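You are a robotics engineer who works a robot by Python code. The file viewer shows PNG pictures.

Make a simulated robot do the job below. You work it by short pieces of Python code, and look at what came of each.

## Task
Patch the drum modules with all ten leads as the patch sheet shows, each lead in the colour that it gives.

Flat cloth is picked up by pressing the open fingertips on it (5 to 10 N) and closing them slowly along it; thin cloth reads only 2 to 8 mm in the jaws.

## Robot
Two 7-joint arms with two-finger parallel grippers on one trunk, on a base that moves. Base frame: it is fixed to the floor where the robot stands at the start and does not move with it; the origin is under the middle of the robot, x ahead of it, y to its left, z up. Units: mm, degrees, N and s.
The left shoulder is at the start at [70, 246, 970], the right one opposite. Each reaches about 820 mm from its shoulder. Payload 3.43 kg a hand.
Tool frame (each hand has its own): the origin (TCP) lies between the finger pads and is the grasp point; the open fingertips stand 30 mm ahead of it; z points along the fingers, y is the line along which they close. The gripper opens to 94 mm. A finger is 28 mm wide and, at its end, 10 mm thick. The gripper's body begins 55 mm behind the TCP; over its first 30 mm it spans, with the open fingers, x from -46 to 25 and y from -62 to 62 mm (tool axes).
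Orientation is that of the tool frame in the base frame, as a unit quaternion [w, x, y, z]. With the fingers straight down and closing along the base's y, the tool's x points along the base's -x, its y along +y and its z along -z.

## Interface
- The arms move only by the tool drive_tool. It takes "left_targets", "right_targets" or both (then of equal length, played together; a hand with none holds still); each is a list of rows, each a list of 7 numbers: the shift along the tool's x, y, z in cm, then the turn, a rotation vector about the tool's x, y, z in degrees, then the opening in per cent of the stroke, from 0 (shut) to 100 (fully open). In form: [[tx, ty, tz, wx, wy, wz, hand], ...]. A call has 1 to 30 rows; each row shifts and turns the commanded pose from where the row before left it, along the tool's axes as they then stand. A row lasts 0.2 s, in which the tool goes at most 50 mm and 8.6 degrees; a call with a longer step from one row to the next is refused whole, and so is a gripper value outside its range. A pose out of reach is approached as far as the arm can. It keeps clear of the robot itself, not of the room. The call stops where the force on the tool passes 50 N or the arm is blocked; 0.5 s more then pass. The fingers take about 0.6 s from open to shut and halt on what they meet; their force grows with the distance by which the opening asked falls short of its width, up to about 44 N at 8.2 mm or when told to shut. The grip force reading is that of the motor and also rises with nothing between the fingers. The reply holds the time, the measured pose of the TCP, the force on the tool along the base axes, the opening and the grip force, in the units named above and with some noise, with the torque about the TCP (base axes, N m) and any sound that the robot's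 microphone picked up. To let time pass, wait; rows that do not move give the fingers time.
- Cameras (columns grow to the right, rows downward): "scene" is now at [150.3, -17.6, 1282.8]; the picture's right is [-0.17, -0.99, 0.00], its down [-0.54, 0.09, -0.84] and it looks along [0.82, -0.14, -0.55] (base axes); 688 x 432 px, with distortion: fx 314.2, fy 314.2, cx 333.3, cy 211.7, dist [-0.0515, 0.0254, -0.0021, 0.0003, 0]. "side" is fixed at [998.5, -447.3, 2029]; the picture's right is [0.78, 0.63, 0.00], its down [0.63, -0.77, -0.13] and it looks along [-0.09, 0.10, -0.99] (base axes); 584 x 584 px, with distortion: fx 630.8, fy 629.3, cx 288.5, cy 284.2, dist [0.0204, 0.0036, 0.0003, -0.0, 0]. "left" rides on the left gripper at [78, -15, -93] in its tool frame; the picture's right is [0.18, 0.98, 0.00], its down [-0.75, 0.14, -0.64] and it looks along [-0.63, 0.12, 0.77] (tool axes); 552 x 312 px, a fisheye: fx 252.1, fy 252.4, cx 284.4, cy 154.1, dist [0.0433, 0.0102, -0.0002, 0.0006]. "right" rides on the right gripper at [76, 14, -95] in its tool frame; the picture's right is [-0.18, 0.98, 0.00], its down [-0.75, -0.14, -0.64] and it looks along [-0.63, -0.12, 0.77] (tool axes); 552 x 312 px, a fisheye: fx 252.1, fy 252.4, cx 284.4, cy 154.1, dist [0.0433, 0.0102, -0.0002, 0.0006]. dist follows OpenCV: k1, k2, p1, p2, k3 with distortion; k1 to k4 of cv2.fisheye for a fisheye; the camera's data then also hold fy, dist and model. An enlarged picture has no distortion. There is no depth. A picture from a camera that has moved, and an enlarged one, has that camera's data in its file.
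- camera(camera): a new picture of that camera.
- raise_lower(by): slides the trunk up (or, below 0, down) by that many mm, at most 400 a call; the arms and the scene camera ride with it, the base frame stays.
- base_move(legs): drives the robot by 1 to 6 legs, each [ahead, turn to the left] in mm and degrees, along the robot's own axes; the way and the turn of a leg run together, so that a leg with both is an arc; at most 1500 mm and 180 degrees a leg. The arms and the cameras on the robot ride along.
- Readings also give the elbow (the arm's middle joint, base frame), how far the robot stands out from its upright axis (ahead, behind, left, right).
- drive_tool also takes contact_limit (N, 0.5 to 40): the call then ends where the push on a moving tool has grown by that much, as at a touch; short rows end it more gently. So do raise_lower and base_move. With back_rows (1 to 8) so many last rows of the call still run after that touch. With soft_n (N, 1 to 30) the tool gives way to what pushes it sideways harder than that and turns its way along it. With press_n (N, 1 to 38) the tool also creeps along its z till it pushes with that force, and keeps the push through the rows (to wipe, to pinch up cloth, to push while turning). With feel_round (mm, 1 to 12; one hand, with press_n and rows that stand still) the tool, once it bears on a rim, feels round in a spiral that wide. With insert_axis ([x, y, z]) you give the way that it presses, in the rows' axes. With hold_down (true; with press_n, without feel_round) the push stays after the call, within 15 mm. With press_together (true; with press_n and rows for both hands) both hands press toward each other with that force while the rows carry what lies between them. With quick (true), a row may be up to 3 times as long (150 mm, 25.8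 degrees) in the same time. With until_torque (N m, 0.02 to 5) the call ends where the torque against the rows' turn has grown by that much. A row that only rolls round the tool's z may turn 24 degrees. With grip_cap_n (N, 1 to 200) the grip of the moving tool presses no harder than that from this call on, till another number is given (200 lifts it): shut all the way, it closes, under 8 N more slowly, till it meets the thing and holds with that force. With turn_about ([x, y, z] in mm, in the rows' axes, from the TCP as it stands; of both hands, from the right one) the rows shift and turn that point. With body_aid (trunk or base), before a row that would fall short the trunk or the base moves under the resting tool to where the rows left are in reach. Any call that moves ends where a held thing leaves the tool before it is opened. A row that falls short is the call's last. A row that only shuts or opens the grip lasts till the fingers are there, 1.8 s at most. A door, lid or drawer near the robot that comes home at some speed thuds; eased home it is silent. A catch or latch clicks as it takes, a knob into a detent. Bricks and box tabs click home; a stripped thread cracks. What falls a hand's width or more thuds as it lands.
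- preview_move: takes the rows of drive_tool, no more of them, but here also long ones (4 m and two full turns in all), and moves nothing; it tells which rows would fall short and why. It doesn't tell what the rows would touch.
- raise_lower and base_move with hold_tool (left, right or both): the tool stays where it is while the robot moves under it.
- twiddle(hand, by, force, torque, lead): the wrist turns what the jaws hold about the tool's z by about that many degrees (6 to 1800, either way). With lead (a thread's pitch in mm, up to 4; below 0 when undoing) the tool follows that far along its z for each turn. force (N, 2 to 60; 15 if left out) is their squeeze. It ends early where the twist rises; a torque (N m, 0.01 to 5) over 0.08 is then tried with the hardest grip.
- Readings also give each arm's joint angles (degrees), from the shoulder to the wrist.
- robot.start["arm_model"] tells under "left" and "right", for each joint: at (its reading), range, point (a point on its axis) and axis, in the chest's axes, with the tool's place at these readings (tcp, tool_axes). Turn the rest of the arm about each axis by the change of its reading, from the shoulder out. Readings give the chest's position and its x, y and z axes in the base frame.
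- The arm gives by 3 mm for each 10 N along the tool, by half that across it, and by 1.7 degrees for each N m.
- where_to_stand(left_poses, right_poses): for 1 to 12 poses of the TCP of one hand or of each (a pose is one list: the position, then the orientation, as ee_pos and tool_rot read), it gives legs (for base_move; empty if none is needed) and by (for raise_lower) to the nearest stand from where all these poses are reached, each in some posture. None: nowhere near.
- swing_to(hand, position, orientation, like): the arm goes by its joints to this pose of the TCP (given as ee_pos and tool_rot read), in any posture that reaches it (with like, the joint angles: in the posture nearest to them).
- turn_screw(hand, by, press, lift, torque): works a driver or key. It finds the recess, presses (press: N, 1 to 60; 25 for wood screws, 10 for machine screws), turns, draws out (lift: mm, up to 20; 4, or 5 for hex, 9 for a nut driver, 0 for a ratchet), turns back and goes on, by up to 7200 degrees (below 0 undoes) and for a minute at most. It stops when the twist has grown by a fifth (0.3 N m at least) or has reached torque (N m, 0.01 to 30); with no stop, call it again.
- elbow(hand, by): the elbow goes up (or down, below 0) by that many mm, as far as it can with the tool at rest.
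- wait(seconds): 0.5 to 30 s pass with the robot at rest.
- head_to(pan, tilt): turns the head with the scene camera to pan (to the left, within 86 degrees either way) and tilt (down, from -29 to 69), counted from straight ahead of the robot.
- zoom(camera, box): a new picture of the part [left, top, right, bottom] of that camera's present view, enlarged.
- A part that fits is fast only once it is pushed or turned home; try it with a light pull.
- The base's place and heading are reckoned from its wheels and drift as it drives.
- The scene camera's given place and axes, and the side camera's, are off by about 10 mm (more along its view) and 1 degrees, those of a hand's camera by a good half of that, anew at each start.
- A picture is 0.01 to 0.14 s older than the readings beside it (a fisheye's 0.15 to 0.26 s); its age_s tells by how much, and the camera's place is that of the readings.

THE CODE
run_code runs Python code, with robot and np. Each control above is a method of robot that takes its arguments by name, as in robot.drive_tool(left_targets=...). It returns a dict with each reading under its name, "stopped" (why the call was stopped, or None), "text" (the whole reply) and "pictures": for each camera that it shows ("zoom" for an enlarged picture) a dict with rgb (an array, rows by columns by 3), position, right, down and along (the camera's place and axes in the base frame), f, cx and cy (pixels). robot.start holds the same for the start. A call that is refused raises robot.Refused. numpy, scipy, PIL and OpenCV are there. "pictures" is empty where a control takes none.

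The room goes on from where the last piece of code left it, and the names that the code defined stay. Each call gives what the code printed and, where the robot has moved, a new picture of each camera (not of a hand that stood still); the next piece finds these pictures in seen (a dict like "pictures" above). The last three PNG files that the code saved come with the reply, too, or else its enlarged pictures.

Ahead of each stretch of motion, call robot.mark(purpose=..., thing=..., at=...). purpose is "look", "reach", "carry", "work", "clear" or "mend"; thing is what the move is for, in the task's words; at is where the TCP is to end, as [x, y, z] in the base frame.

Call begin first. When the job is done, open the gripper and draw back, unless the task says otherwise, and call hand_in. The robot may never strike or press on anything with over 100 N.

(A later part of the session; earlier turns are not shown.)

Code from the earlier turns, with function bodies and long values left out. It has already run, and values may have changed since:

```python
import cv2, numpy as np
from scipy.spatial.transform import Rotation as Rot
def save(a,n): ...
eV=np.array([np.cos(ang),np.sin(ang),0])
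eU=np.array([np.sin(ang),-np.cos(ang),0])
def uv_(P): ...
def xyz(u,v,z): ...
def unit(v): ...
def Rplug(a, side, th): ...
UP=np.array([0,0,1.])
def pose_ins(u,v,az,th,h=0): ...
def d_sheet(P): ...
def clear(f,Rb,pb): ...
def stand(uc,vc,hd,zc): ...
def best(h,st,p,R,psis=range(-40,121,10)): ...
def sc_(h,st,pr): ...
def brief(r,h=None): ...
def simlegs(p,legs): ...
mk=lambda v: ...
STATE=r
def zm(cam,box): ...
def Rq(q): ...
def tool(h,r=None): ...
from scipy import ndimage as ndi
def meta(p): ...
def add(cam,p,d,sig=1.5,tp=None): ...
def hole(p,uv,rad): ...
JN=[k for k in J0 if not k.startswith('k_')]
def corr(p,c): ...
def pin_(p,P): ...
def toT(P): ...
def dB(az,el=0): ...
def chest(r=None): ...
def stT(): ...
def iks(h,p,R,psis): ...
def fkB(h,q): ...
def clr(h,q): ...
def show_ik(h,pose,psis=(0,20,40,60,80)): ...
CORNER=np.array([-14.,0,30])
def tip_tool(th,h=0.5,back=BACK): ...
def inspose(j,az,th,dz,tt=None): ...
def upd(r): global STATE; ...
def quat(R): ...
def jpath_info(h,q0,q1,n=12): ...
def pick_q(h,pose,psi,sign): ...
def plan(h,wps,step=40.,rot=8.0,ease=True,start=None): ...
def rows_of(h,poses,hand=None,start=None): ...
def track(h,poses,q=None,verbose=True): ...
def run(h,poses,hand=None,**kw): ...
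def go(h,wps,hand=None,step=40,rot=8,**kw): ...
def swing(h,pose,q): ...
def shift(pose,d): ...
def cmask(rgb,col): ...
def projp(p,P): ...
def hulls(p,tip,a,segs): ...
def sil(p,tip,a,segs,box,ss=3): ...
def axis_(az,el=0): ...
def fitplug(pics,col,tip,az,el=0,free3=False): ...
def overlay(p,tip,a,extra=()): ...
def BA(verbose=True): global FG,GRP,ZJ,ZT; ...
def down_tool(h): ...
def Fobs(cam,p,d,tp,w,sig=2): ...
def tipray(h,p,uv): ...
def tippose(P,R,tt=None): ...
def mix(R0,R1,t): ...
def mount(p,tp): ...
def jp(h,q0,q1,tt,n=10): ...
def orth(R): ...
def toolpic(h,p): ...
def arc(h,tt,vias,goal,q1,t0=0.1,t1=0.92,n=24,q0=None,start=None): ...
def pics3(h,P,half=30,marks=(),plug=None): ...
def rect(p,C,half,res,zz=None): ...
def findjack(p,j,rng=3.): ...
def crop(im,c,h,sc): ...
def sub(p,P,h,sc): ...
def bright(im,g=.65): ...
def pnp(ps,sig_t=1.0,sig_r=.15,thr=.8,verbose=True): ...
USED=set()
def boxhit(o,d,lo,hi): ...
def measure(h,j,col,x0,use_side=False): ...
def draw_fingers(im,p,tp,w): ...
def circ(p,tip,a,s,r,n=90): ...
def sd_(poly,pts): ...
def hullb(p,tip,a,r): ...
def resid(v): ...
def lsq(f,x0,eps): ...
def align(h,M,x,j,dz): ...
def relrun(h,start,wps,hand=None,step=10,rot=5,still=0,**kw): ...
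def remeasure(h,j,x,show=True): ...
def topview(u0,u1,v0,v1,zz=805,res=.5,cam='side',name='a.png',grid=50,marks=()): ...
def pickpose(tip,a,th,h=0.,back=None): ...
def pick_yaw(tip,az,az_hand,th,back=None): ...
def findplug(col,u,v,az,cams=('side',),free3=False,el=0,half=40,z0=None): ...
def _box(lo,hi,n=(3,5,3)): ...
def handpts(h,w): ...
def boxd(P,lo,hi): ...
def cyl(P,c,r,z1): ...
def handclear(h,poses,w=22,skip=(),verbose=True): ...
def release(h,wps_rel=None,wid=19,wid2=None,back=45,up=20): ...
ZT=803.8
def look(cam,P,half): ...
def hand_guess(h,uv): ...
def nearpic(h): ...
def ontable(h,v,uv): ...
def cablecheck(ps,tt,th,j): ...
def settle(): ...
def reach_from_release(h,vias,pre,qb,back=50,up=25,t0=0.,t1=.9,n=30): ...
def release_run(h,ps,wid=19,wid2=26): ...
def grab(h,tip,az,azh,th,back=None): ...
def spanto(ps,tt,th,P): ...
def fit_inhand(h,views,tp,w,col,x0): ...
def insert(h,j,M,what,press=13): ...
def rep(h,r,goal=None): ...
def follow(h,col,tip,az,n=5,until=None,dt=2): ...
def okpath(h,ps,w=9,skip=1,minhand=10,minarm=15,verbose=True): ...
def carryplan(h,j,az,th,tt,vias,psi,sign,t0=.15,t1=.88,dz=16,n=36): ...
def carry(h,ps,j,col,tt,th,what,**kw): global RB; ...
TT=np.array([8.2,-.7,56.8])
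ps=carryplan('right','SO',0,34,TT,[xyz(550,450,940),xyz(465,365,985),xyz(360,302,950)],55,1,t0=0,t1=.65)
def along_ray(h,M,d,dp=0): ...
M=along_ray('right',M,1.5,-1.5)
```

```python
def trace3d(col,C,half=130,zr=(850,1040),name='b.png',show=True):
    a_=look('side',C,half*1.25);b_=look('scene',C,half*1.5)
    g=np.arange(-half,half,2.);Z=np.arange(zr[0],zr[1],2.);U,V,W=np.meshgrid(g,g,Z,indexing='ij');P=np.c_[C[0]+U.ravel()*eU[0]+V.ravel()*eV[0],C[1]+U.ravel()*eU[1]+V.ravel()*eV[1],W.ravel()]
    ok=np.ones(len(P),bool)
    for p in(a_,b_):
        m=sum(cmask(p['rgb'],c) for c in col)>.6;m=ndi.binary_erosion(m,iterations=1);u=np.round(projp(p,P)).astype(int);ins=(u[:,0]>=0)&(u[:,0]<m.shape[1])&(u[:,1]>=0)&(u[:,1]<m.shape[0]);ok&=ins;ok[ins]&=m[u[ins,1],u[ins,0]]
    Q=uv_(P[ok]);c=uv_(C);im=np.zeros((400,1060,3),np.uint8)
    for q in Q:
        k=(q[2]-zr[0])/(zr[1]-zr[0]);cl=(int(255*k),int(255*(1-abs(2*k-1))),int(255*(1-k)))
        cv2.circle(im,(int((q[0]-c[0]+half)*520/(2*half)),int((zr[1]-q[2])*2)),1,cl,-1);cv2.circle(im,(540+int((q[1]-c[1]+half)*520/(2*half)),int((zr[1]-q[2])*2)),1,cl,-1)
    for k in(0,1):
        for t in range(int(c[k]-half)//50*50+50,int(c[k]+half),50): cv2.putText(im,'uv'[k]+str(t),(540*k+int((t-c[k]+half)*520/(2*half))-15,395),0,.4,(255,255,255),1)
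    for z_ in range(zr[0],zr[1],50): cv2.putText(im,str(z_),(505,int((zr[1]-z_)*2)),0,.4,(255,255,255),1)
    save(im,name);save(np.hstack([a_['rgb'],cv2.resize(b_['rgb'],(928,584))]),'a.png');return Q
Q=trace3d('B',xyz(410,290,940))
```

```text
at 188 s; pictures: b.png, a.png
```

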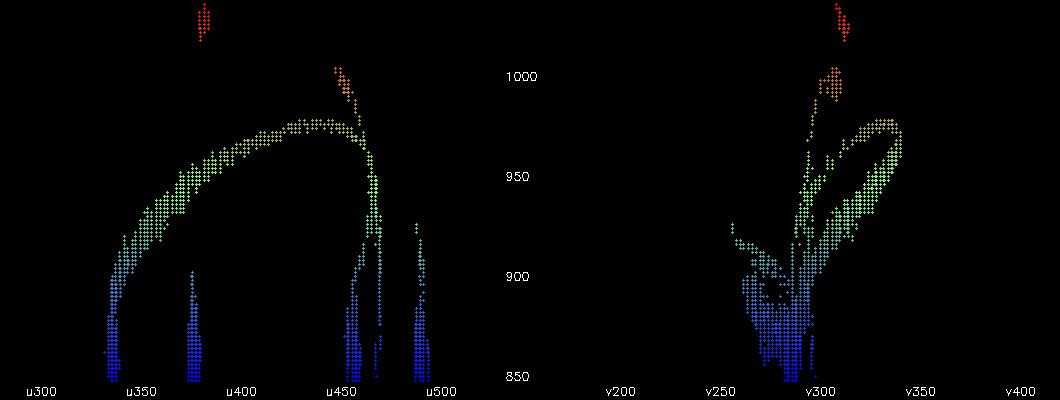

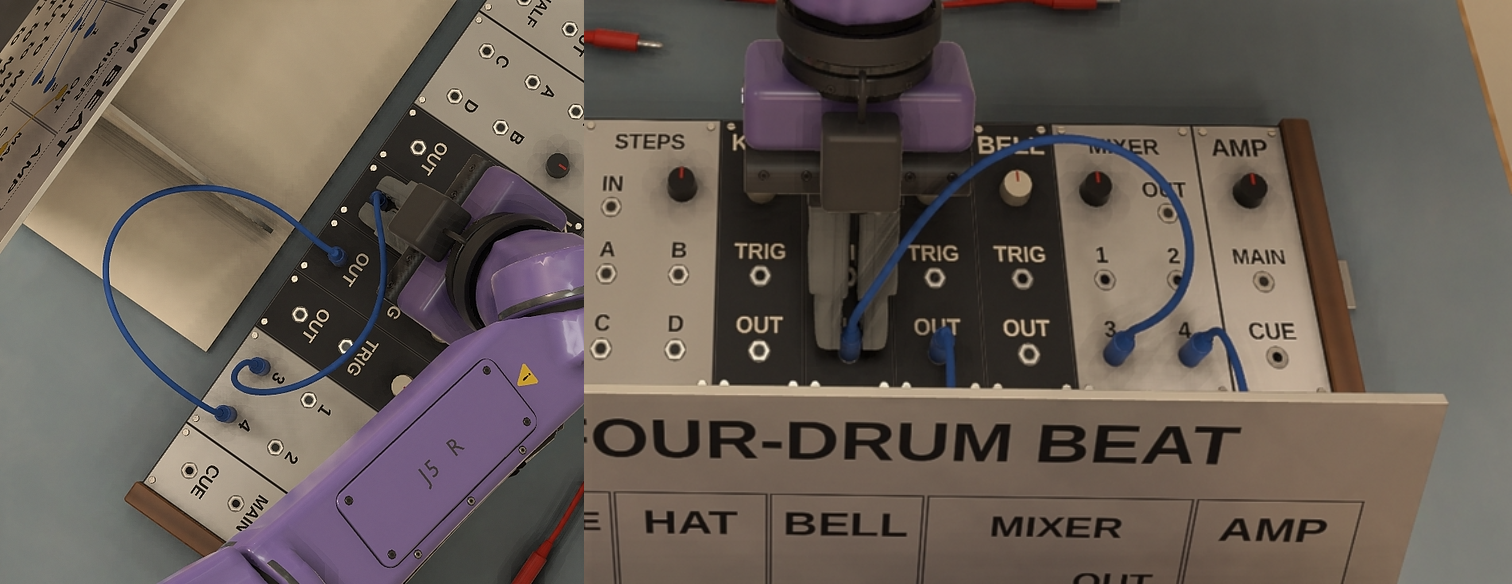

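```python
p,R=tool('right')
def cpose(u,v,z,R): return xyz(u,v,z)-R@CORNER,R
print(uv_(p+R@CORNER).round())
R2=Rplug(-UP,dB(0),32)
wps=[(p-R[:,2]*22+UP*3,R),cpose(345,312,900,R),cpose(410,315,905,R2),cpose(413,270,905,R2),cpose(413,218,903,R2)]
ps=plan('right',wps,step=18,rot=6)
if okpath('right',ps,w=18,skip=3,minhand=6):
    robot.mark(purpose='work',thing='loop of the second blue lead, laid forward',at=ps[-1][0].round().tolist())
    r=release_run('right',ps,wid=19,wid2=19);settle()
    Q=trace3d('B',xyz(410,260,940))
```

```text
[335. 281. 866.]
OK rows 13 arm clr 78 limit margin 20 (joint,row) (4, 12) step 4 end q [87, 42, 61, 124, 79, 84, 51] psi 80 hand [(11, 'fing', 'gusset', 9), (15, 'fing', 'HO', 6), (21, 'fing', 'M3', 6), (29, 'fing', 'knob', 0)]
right uvz [412.7, 247.3, 921.5] F [0.6, -0.9, -0.6] w 17.6 grip 0 q [90, 40, 58, 123, 82, 81, 51] psi 77 clr 88 err [-0.3, 1.5, 0.5] 0.2deg
at 192 s; pictures: scene, right, side, b.png, a.png
```

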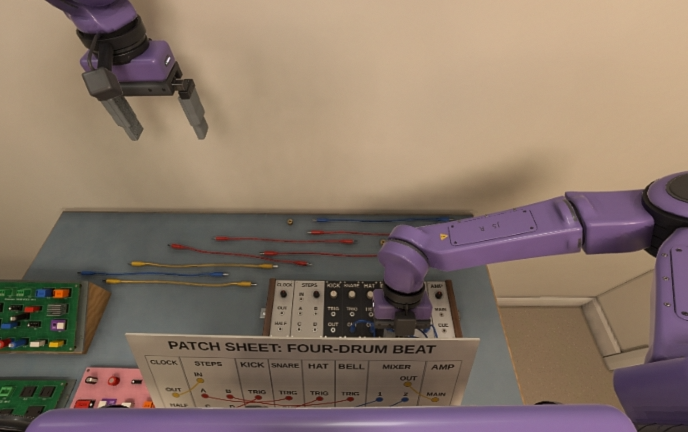

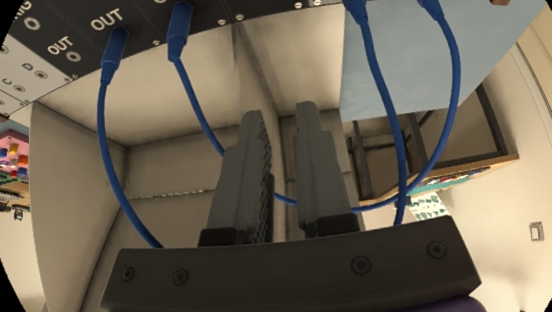

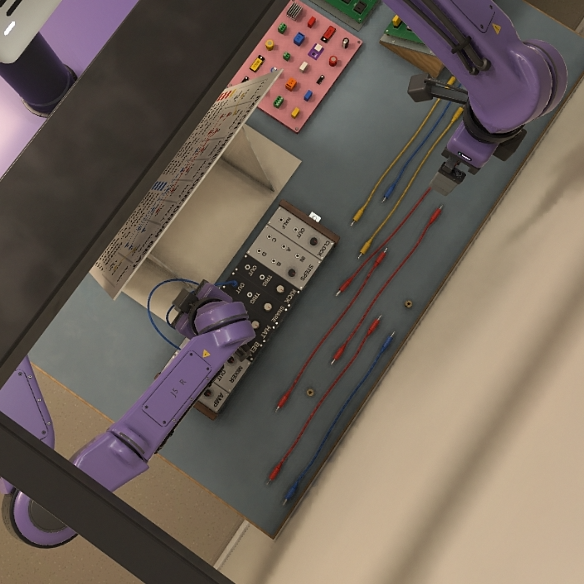

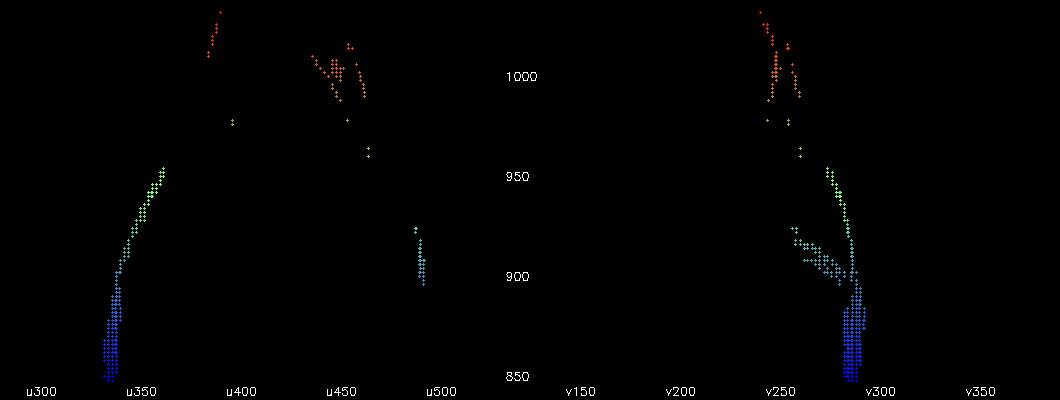

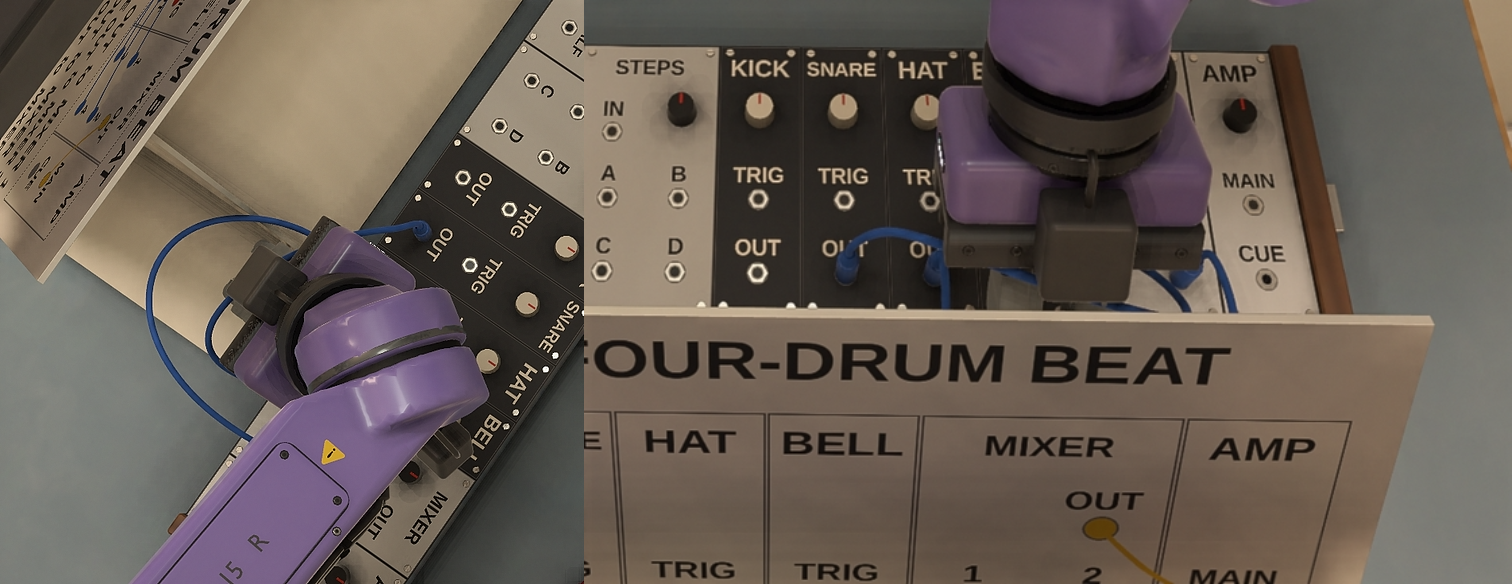

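```python
r=upd(robot.wait(seconds=4));Q=trace3d('B',xyz(410,260,940))
```

```text
at 196 s; pictures: scene, side, b.png, a.png
```

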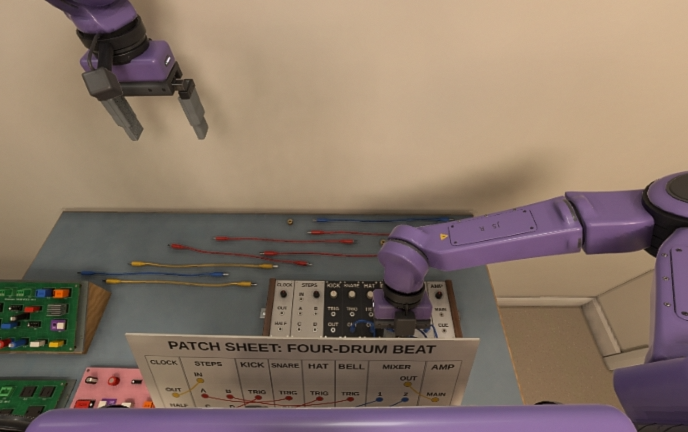

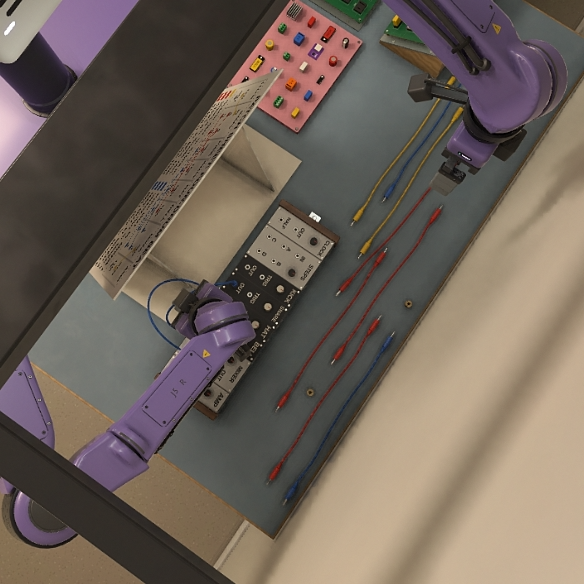

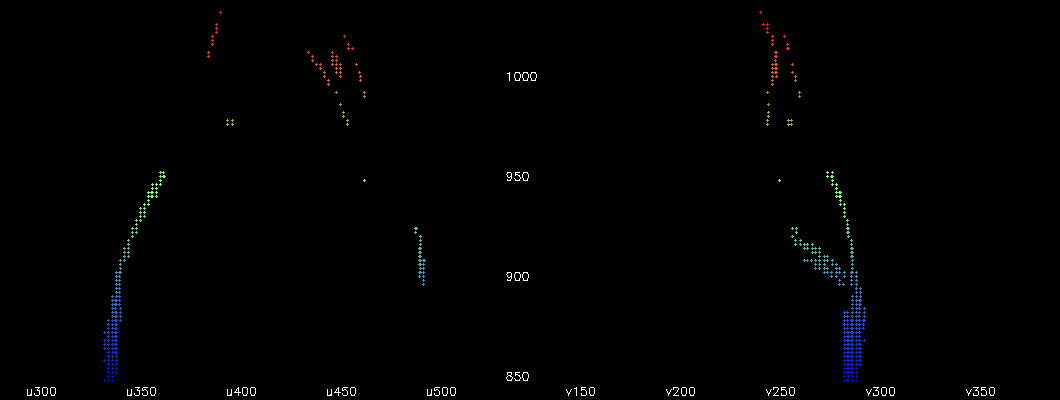

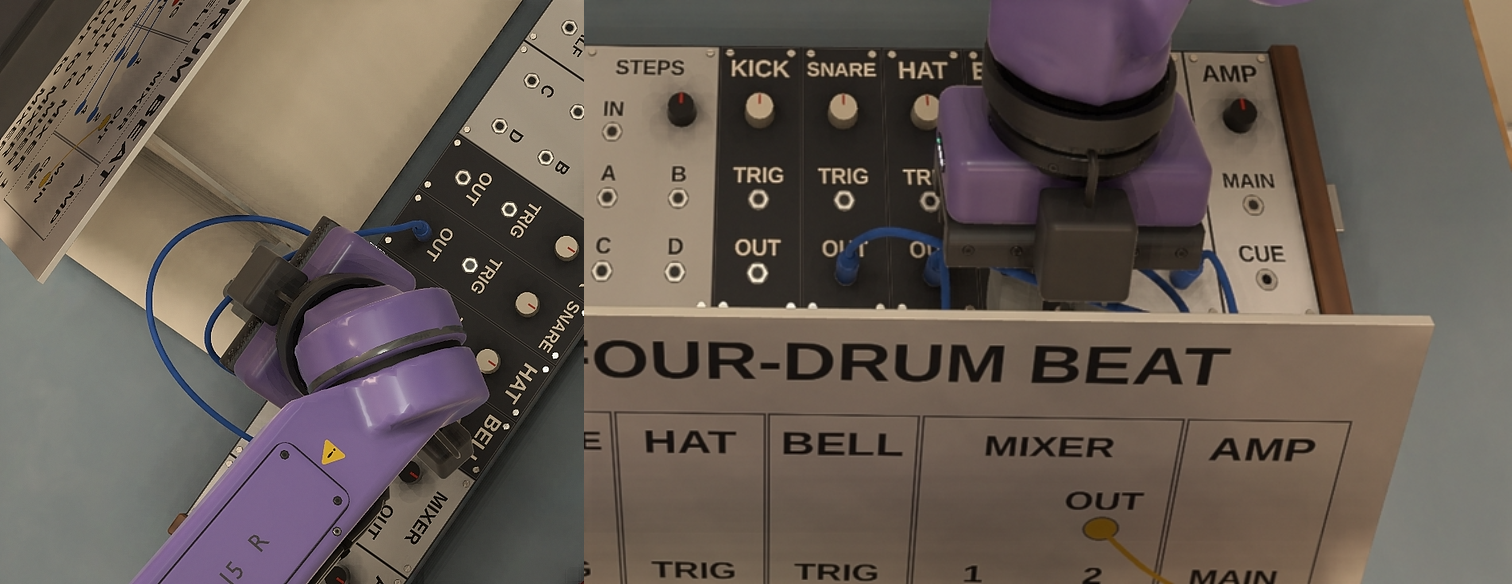

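```python
ps=plan('right',[cpose(418,194,891,R2)],step=12)
if okpath('right',ps,w=18,skip=0,minhand=6):
    r=run('right',ps)
    Rp=Rplug(-UP,dB(15),25)
    ps=plan('right',[cpose(418,260,897,R2),cpose(425,335,930,R2),cpose(500,400,990,mix(R2,Rp,.5)),cpose(610,420,1010,Rp)],step=36,rot=6)
    if okpath('right',ps,w=18,skip=0,minhand=6):
        robot.mark(purpose='clear',thing='second blue lead',at=ps[-1][0].round().tolist())
        r=run('right',ps,hand=26);r=upd(robot.wait(seconds=2));Q=trace3d('B',xyz(410,260,940))
```

```text
OK rows 4 arm clr 73 limit margin 17 (joint,row) (4, 3) step 2 end q [89, 41, 55, 127, 80, 77, 56] psi 77 hand [(9, 'fing', 'gusset', 2), (28, 'body', 'gusset', 3)]
right uvz [418.5, 221.4, 909.5] F [0.6, 0.1, 0.3] w 17.6 grip 0 q [88, 41, 56, 127, 79, 78, 56] psi 78 clr 72 err [0.5, -0.3, 0.5] 0.2deg  
OK rows 12 arm clr 60 limit margin 20 (joint,row) (4, 0) step 6 end q [115, 60, 50, 97, 84, 108, 10] psi 69 hand [(14, 'fing', 'gusset', 0), (19, 'fing', 'M3', 2), (20, 'fing', 'HO', 1), (26, 'cam', 'wall', 10)]
right uvz [617.9, 445.6, 1029.9] F [0.3, 0.3, -0.3] w 24.6 grip 0 q [114, 60, 50, 97, 84, 107, 10] psi 69 clr 62 err [1.4, 1.1, -1.4] 0.3deg
at 203 s; pictures: scene, right, side, b.png, a.png
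```

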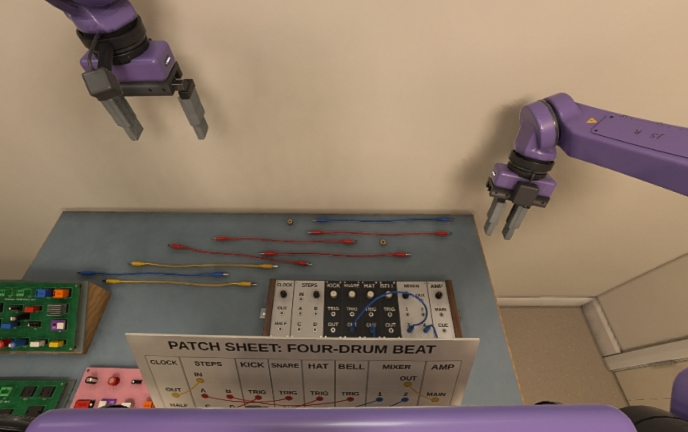

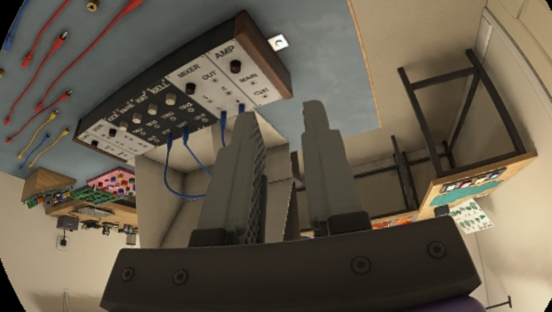

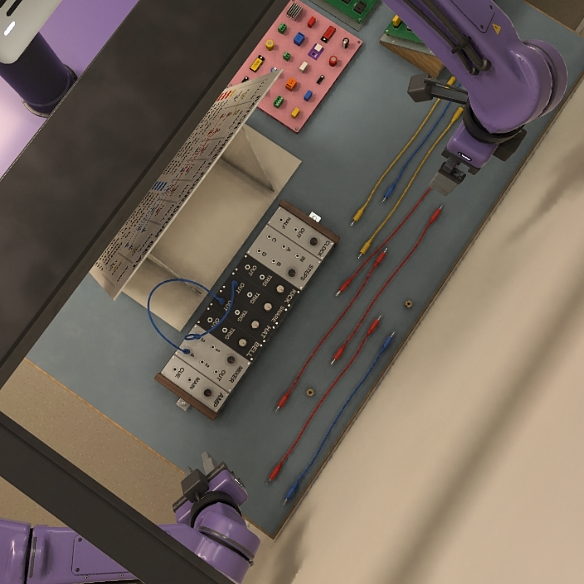

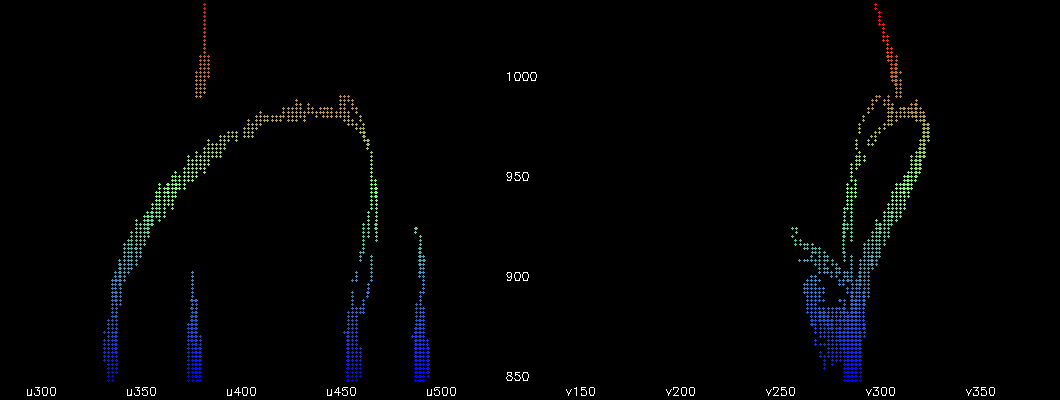

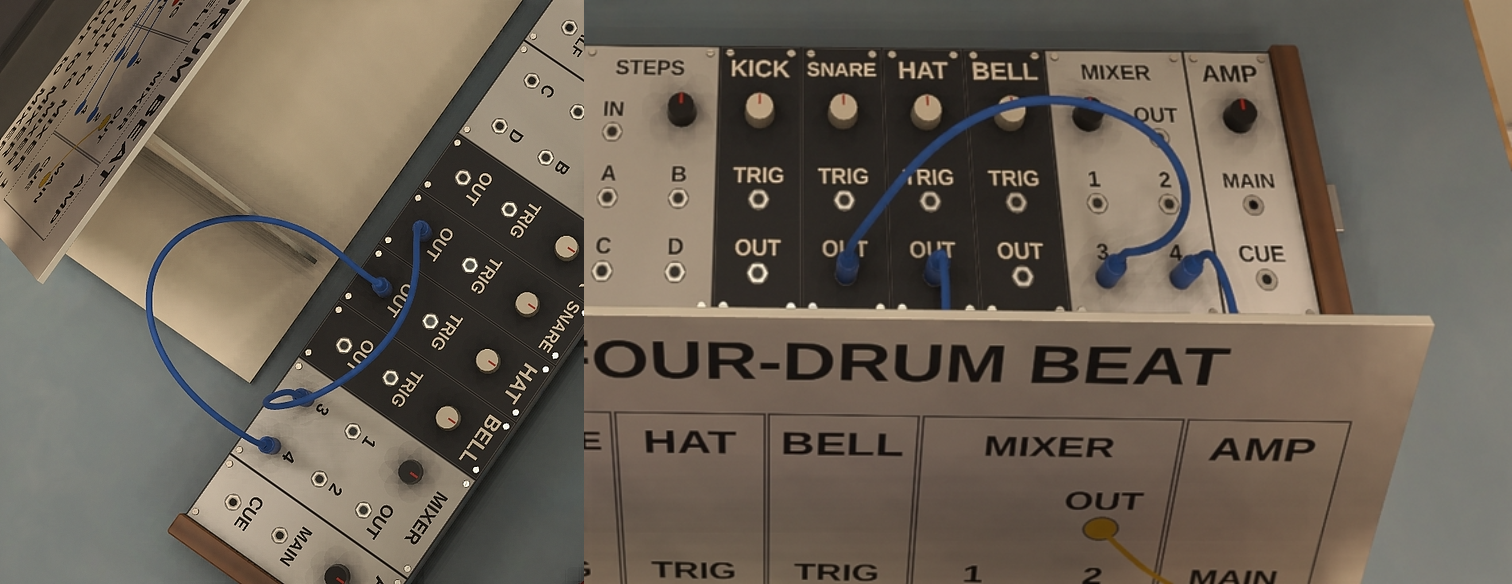

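```python
tipA,azA,_=findplug('B',29.5,426.6,88)
topview(-380,260,180,560,res=.6,name='b.png')
print('left now',STATE['left_joint angles'])
pk=pickpose(tipA,dB(azA),29);print('pick');show_ik('left',pk,(0,20,40,60));handclear('left',[pk],18)
for az in(-30,0):
    print('KO',az);show_ik('left',inspose('KO',az,31,0),(20,40,60))
for (u,v,az) in((25,300,-87),(35,370,-72),(40,230,-103)):
    for th in(33,37):
        pk2=pickpose(xyz(u,v,ZT)+dB(az)*33,dB(az),th);print((u,v,az,th),handclear('left',[pk2],24,verbose=False))
    show_ik('left',pk2,(20,50))
for az in(-45,-25):
    print('M1',az);show_ik('left',inspose('M1',az,33,0),(30,45,60))
```

```text
plug B tip [29.9, 426.2, 803.8] az 88.8 el 0.0 misfit 0.084
left now [164.1, 3.0, 1.7, 97.1, 18.9, -79.4, 24.8]
pick
  psi 0 [89, 33, 0, 69, 75, -87, 43] clear 32
  psi 20 [87, 45, 18, 69, 52, -79, 49] clear 32
  psi 40 [78, 55, 41, 69, 29, -74, 58] clear 33
  psi 60 [58, 62, 74, 69, 7, -75, 70] clear 33
  psi 60 [58, 62, 74, 69, 145, 75, -152] clear 33
hand clearance (mm, part, thing, row): [(13, 'body', 'table', 0)]
KO -30
  psi 20 [118, -10, 25, 106, 22, -38, -129] clear 94
  psi 40 [109, 5, 35, 106, -14, -40, -102] clear 81
  psi 40 [109, 5, 35, 106, 146, 40, 58] clear 81
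  psi 60 [98, 18, 48, 106, -39, -51, -80] clear 64
  psi 60 [98, 18, 48, 106, 115, 51, 73] clear 64
KO 0
  psi 20 [115, -17, 28, 96, 11, -55, -131] clear 92
  psi 20 [115, -17, 28, 96, 161, 55, 19] clear 92
  psi 40 [107, -4, 39, 96, -14, -60, -113] clear 76
  psi 40 [107, -4, 39, 96, 134, 60, 35] clear 76
  psi 60 [95, 7, 51, 96, -32, -71, -96] clear 54
  psi 60 [95, 7, 51, 96, 109, 71, 44] clear 54
(25, 300, -87, 33) [(0, 'body', 'case', 0), (0, 'wrist', 'case', 0), (9, 'body', 'gusset', 0), (19, 'body', 'table', 0), (28, 'wrist', 'gusset', 0)]
(25, 300, -87, 37) [(2, 'body', 'case', 0), (8, 'wrist', 'case', 0), (12, 'body', 'gusset', 0), (26, 'body', 'table', 0)]
  psi 20 [99, -15, 15, 109, -63, -75, 36] clear 57
  psi 50 [89, 9, 30, 109, -70, -105, 46] clear 39
  psi 50 [89, 9, 30, 109, 44, 105, 160] clear 39
(35, 370, -72, 33) [(0, 'body', 'case', 0), (0, 'wrist', 'case', 0), (9, 'wrist', 'knob', 0), (19, 'body', 'knob', 0), (19, 'body', 'table', 0)]
(35, 370, -72, 37) [(0, 'body', 'case', 0), (8, 'wrist', 'case', 0), (16, 'wrist', 'knob', 0), (21, 'body', 'knob', 0), (26, 'body', 'table', 0)]
  psi 20 [99, -13, 16, 105, -74, -79, 29] clear 57
  psi 20 [99, -13, 16, 105, 61, 79, 164] clear 57
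  psi 50 [89, 10, 32, 105, -81, -107, 34] clear 39
  psi 50 [89, 10, 32, 105, 31, 107, 146] clear 39
(40, 230, -103, 33) [(0, 'body', 'case', 0), (0, 'body', 'gusset', 0), (2, 'wrist', 'case', 0), (9, 'wrist', 'gusset', 0), (18, 'cam', 'gusset', 0), (18, 'fing', 'gusset', 0), (19, 'body', 'table', 0)]
(40, 230, -103, 37) [(0, 'body', 'gusset', 0), (2, 'body', 'case', 0), (2, 'wrist', 'gusset', 0), (10, 'wrist', 'case', 0), (20, 'cam', 'gusset', 0), (22, 'fing', 'gusset', 0), (26, 'body', 'table', 0)]
  psi 20 [99, -20, 16, 112, -49, -68, 40] clear 57
  psi 50 [89, 5, 29, 112, -59, -96, 55] clear 37
M1 -45
  psi 30 [107, -21, 35, 82, 18, -40, -101] clear 77
  psi 45 [100, -13, 44, 82, -6, -41, -84] clear 64
  psi 45 [100, -13, 44, 82, 153, 41, 75] clear 64
  psi 60 [92, -6, 53, 82, -27, -46, -69] clear 45
  psi 60 [92, -6, 53, 82, 129, 46, 86] clear 45
M1 -25
  psi 45 [96, -19, 43, 69, -1, -62, -94] clear 54
  psi 45 [96, -19, 43, 69, 145, 62, 53] clear 54
  psi 60 [89, -13, 53, 69, -18, -66, -84] clear 38
  psi 60 [89, -13, 53, 69, 126, 66, 60] clear 38
at 203 s; pictures: a.png, b.png
```

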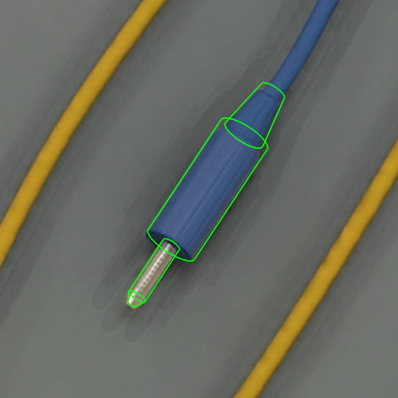

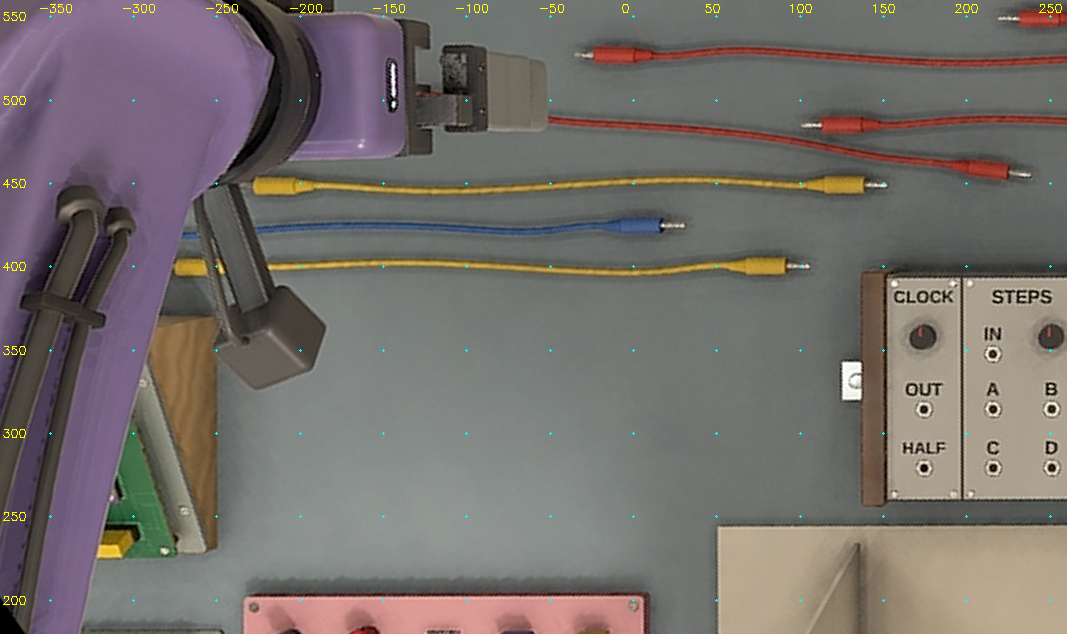

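```python
pk=pickpose(tipA,dB(azA),29);pre=shift(pk,UP*35);qb=pick_q('left',pre,30,-1);print(qb.round())
wps=arc('left',np.zeros(3),[xyz(10,460,1050)],pre,qb,t0=0,t1=.85)
ps=plan('left',wps,step=45,rot=8.4);okpath('left',ps,w=60,skip=0)
for az in(90,60,30,0,-20):
    print(az);show_ik('left',tippose(xyz(40,340,1030),Rplug(-UP,dB(az),30),tip_tool(30)[0]),(30,50))
```

```text
[ 94.  52.  21.  76.  41. -74.  53.]
OK rows 16 arm clr 67 limit margin 8 (joint,row) (1, 0) step 9 end q [98, 40, 4, 76, 63, -81, 46] psi 11 hand []
90
  psi 30 [152, 20, 30, 135, 92, 80, -42] clear 77
  psi 50 [139, 36, 41, 135, -45, -101, -162] clear 77
  psi 50 [139, 36, 41, 135, 72, 101, -45] clear 77
60
  psi 30 [148, 20, 27, 124, -26, -87, -161] clear 106
  psi 30 [148, 20, 27, 124, 103, 87, -31] clear 106
  psi 50 [136, 35, 40, 124, -31, -105, -144] clear 106
  psi 50 [136, 35, 40, 124, 83, 105, -30] clear 106
30
  psi 30 [146, 22, 22, 116, -13, -89, -146] clear 113
  psi 30 [146, 22, 22, 116, 115, 89, -19] clear 113
  psi 50 [136, 38, 36, 116, -20, -105, -128] clear 112
  psi 50 [136, 38, 36, 116, 94, 105, -14] clear 112
0
  psi 30 [147, 27, 14, 113, -3, -87, -132] clear 113
  psi 30 [147, 27, 14, 113, 126, 87, -3] clear 113
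  psi 50 [139, 43, 28, 113, -13, -99, -114] clear 113
  psi 50 [139, 43, 28, 113, 106, 99, 5] clear 113
-20
  psi 30 [150, 30, 8, 114, 2, -83, -123] clear 113
  psi 30 [150, 30, 8, 114, 134, 83, 9] clear 113
  psi 50 [145, 47, 21, 114, -11, -93, -105] clear 113
  psi 50 [145, 47, 21, 114, 114, 93, 19] clear 113
at 203 s; pictures: none, as the robot has not moved
```

```python
def swingcheck(h,q1,w=60,n=25,q0=None):
    q0=np.array(STATE[h+'_joint angles'] if q0 is None else q0,float);qs=[q0+(q1-q0)*t for t in np.linspace(0,1,n)];ps=[fkB(h,q) for q in qs]
    print('swing: arm clr %.0f'%min(clr(h,q) for q in qs),'hand',handclear(h,ps,w,verbose=False)[:5],'tcp',[uv_(p).round().astype(int).tolist() for p,R in ps[::4]])
for psi in(50,55,60,70):
    for nm,po in(('pre',shift(pk,UP*70)),('pk',pk)):
        q=pick_q('left',po,psi,1);print(psi,nm,None if q is None else q.round())
pre=shift(pk,UP*70);qb=pick_q('left',pre,62,1);swingcheck('left',qb,94)
```

```text
50 pre [  92.   65.   39.   83.  158.   72. -152.]
50 pk [  69.   59.   56.   69.  156.   74. -157.]
55 pre [  86.   68.   48.   83.  152.   72. -149.]
55 pk [  64.   61.   65.   69.  151.   74. -155.]
60 pre [  78.   70.   59.   83.  146.   73. -145.]
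60 pk [  58.   62.   74.   69.  145.   75. -152.]
70 pre [  57.   72.   86.   83.  135.   75. -140.]
70 pk [  45.   62.   93.   69.  133.   77. -147.]
swing: arm clr -39 hand [(-102, 'fing', 'wall', 12), (-50, 'body', 'wall', 13), (-10, 'wrist', 'wall', 11), (29, 'cam', 'wall', 13)] tcp [[41, 490, 1233], [159, 561, 1182], [171, 638, 1155], [96, 672, 1068], [21, 615, 945], [-7, 504, 876], [-24, 425, 897]]
at 203 s; pictures: none, as the robot has not moved
```

```python
p0,R0=tool('left')
for via in((-30,330,1150),(-60,320,1100),(-40,350,1050)):
    Rv=Rot.from_rotvec(UP*np.radians(-35)).as_matrix()@R0
    ps=plan('left',[(xyz(*via),Rv)],step=45,rot=8.4);ok=okpath('left',ps,w=60,skip=0);qa=track('left',ps,verbose=False)
    for tg in((-24,400,930),(-24,425,897)):
        qb=pick_q('left',(xyz(*tg),pk[1]),62,1);print(via,tg,end=' ');swingcheck('left',qb,20,q0=qa)
```

```text
NO IK at row 1 [  19.  442. 1209.]
no ik at [  19.  442. 1209.]
(-30, 330, 1150) (-24, 400, 930) swing: arm clr -23 hand [(-72, 'fing', 'wall', 12), (-32, 'body', 'wall', 12), (7, 'wrist', 'wall', 10)] tcp [[41, 490, 1233], [139, 557, 1190], [136, 629, 1167], [57, 657, 1086], [-13, 595, 970], [-27, 483, 905], [-24, 400, 930]]
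(-30, 330, 1150) (-24, 425, 897) swing: arm clr -39 hand [(-88, 'fing', 'wall', 12), (-50, 'body', 'wall', 13), (-10, 'wrist', 'wall', 11), (29, 'cam', 'wall', 13)] tcp [[41, 490, 1233], [159, 561, 1182], [171, 638, 1155], [96, 672, 1067], [20, 615, 945], [-7, 504, 876], [-24, 425, 897]]
NO IK at row 2 [-1.000e+00  4.190e+02  1.178e+03]
no ik at [-1.000e+00  4.190e+02  1.178e+03]
(-60, 320, 1100) (-24, 400, 930) swing: arm clr -23 hand [(-72, 'fing', 'wall', 12), (-32, 'body', 'wall', 12), (7, 'wrist', 'wall', 10)] tcp [[41, 490, 1233], [139, 557, 1190], [136, 629, 1167], [57, 657, 1086], [-13, 595, 970], [-27, 483, 905], [-24, 400, 930]]
(-60, 320, 1100) (-24, 425, 897) swing: arm clr -39 hand [(-88, 'fing', 'wall', 12), (-50, 'body', 'wall', 13), (-10, 'wrist', 'wall', 11), (29, 'cam', 'wall', 13)] tcp [[41, 490, 1233], [159, 561, 1182], [171, 638, 1155], [96, 672, 1067], [20, 615, 945], [-7, 504, 876], [-24, 425, 897]]
NOT OK rows 7 arm clr 105 limit margin 1 (joint,row) (1, 3) step 8 end q [166, 20, -13, 134, -21, -37, -16] psi 16 hand []
rows 7 worst clearance 105 max joint step 8
(-40, 350, 1050) (-24, 400, 930) swing: arm clr 97 hand [] tcp [[-40, 350, 1050], [51, 428, 1027], [68, 499, 1011], [28, 522, 966], [-9, 481, 908], [-13, 420, 889], [-24, 400, 930]]
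(-40, 350, 1050) (-24, 425, 897) swing: arm clr 77 hand [] tcp [[-40, 350, 1050], [60, 436, 1022], [88, 513, 1001], [52, 541, 950], [12, 503, 886], [0, 443, 862], [-24, 425, 897]]
at 203 s; pictures: none, as the robot has not moved
```

```python
Rv=Rot.from_rotvec(UP*np.radians(-40)).as_matrix()@R0
ps=plan('left',[(xyz(0,440,1110),mix(R0,Rv,.5)),(xyz(-45,365,1020),Rv)],step=45,rot=8.4);ok=okpath('left',ps,w=60,skip=0);qa=track('left',ps,verbose=False)
pre=shift(pk,UP*85);qb=pick_q('left',pre,62,1);swingcheck('left',qb,20,q0=qa)
if ok:
    robot.mark(purpose='reach',thing='third blue lead',at=pk[0].round().tolist())
    r=run('left',ps,hand=21);swingcheck('left',qb,20)
```

```text
OK rows 7 arm clr 99 limit margin 6 (joint,row) (1, 0) step 9 end q [158, 22, -11, 130, -26, -33, -20] psi 16 hand []
rows 7 worst clearance 99 max joint step 9
swing: arm clr 83 hand [] tcp [[-45, 365, 1020], [48, 444, 995], [65, 514, 977], [26, 534, 932], [-9, 492, 879], [-12, 435, 866], [-24, 425, 912]]
left uvz [-44.5, 365.3, 1018.5] F [-1.0, -0.8, 0.6] w 20.2 grip 0 q [158, 19, -12, 130, -22, -31, -24] psi 13 clr 113 err [0.5, 0.3, -1.5] 0.2deg  
swing: arm clr 87 hand [] tcp [[-45, 364, 1019], [47, 443, 991], [65, 510, 971], [29, 528, 927], [-4, 487, 877], [-7, 434, 866], [-23, 425, 912]]
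at 205 s; pictures: scene, left, side
```

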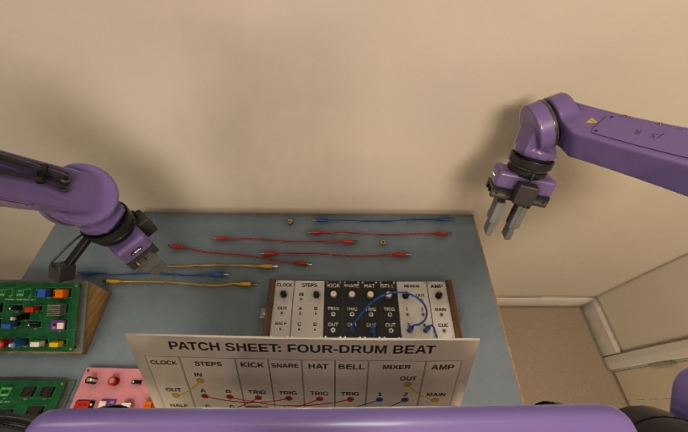

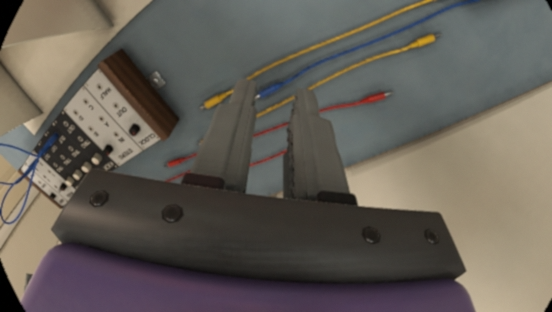

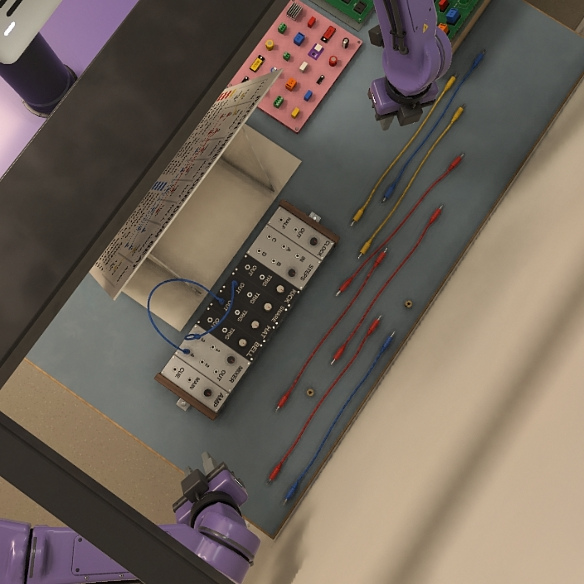

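```python
settle();raw=zm('left',[30,55,170,195]);pc=corr(raw,'left');d={}
for j in JN:
    f=findjack(pc,j,5.) if j not in USED else None
    if f and f[2]>.8: d[j]=f[0];print(j,f[1].round(1),round(f[2],2),end='; ')
add('left',raw,d,1.0);print()
pre=shift(pk,UP*100);qb=pick_q('left',pre,62,1);swingcheck('left',qb,20)
r=swing('left',pre,qb);settle()
tipL,azL,_=findplug('B',*uv_(tipA)[:2],azA,cams=('left',))
```

```text
CLK [0.2 0.3] 0.93; HALF [0.3 0.3] 0.93; IN [0.3 0.3] 0.87; A [0.3 0.3] 0.88; C [0.3 0.4] 0.87; B [0.3 0.4] 0.89; D [0.4 0.3] 0.86; KT [0.2 0.4] 0.91; M1 [0.5 0.4] 0.89; M2 [0.5 0.5] 0.89; MOUT [0.5 0.5] 0.9; MAIN [0.7 0.4] 0.89; KO [0.2 0.5] 0.87; ST [0.2 0.4] 0.9; HT [0.3 0.4] 0.9; BT [0.4 0.4] 0.89; 
swing: arm clr 89 hand [] tcp [[-44, 364, 1019], [43, 443, 995], [56, 510, 977], [18, 528, 936], [-13, 486, 888], [-13, 434, 879], [-24, 425, 927]]
left uvz [-23.3, 425.5, 926.5] F [0.6, -0.2, 0.1] w 20.2 grip 0 q [85, 73, 56, 87, 145, 73, -142] psi 62 clr 109 err [0.2, 0.5, -0.8] 0.1deg  
plug B tip [33.1, 424.5, 803.8] az 89.7 el 0.0 misfit 0.051
at 209 s; pictures: scene, left, side, a.png
```

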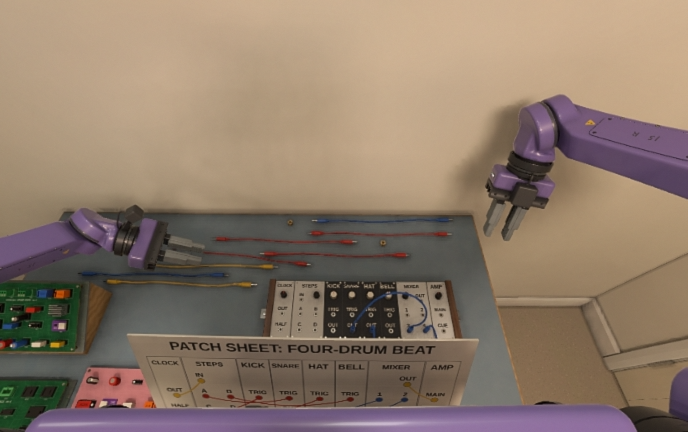

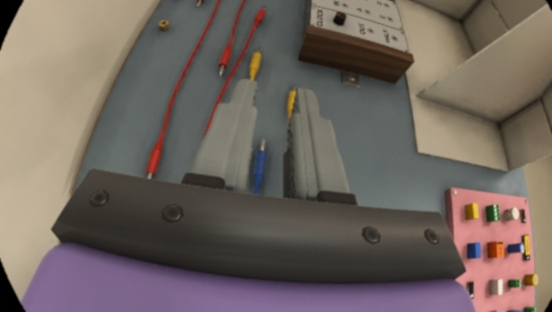

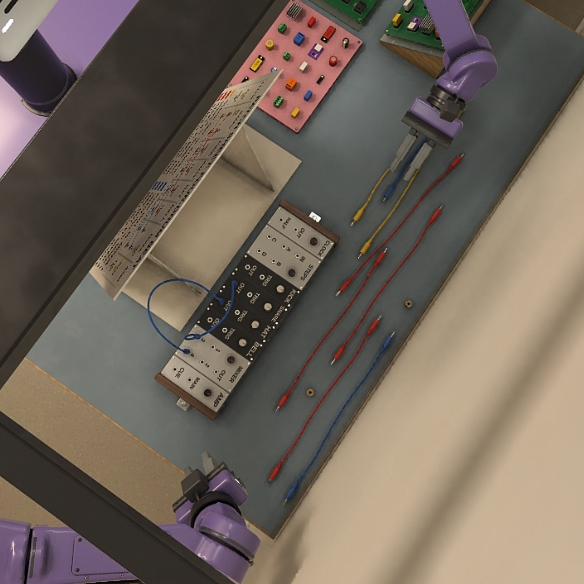

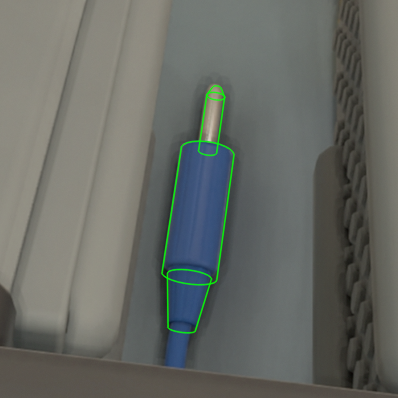

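```python
pk=pickpose((tipA+tipL)/2,dB(89.3),29)
r=go('left',[shift(pk,UP*25)],step=28);settle()
v=nearpic('left');vc=corr(v,'left');tp=toolpic('left',v)
tipL,azL,_=findplug('B',*uv_(tipL)[:2],azL,cams=('left',))
sd_v=look('side',tp[0]+tp[1]@[0,0,30],45);sc_v=look('scene',tp[0]+tp[1]@[0,0,30],45)
save(bright(np.hstack([draw_fingers(v['rgb'].copy(),vc,tp,STATE['left_width']),draw_fingers(sd_v['rgb'].copy(),sd_v,tp,20.2)[16:568],np.pad(draw_fingers(sc_v['rgb'].copy(),sc_v,tp,20.2),((0,119),(0,0),(0,0)))[:,100:600]]),.8),'b.png')
```

```text
left uvz [-21.2, 423.6, 853.3] F [-0.1, 0.5, -0.2] w 20.2 grip 0 q [70, 64, 61, 75, 150, 73, -152] psi 56 clr 59 err [0.7, -1.1, 1.0] 0.2deg  
plug B tip [32.5, 423.9, 803.8] az 89.1 el 0.0 misfit 0.061
at 211 s; pictures: scene, left, side, a.png, b.png
```

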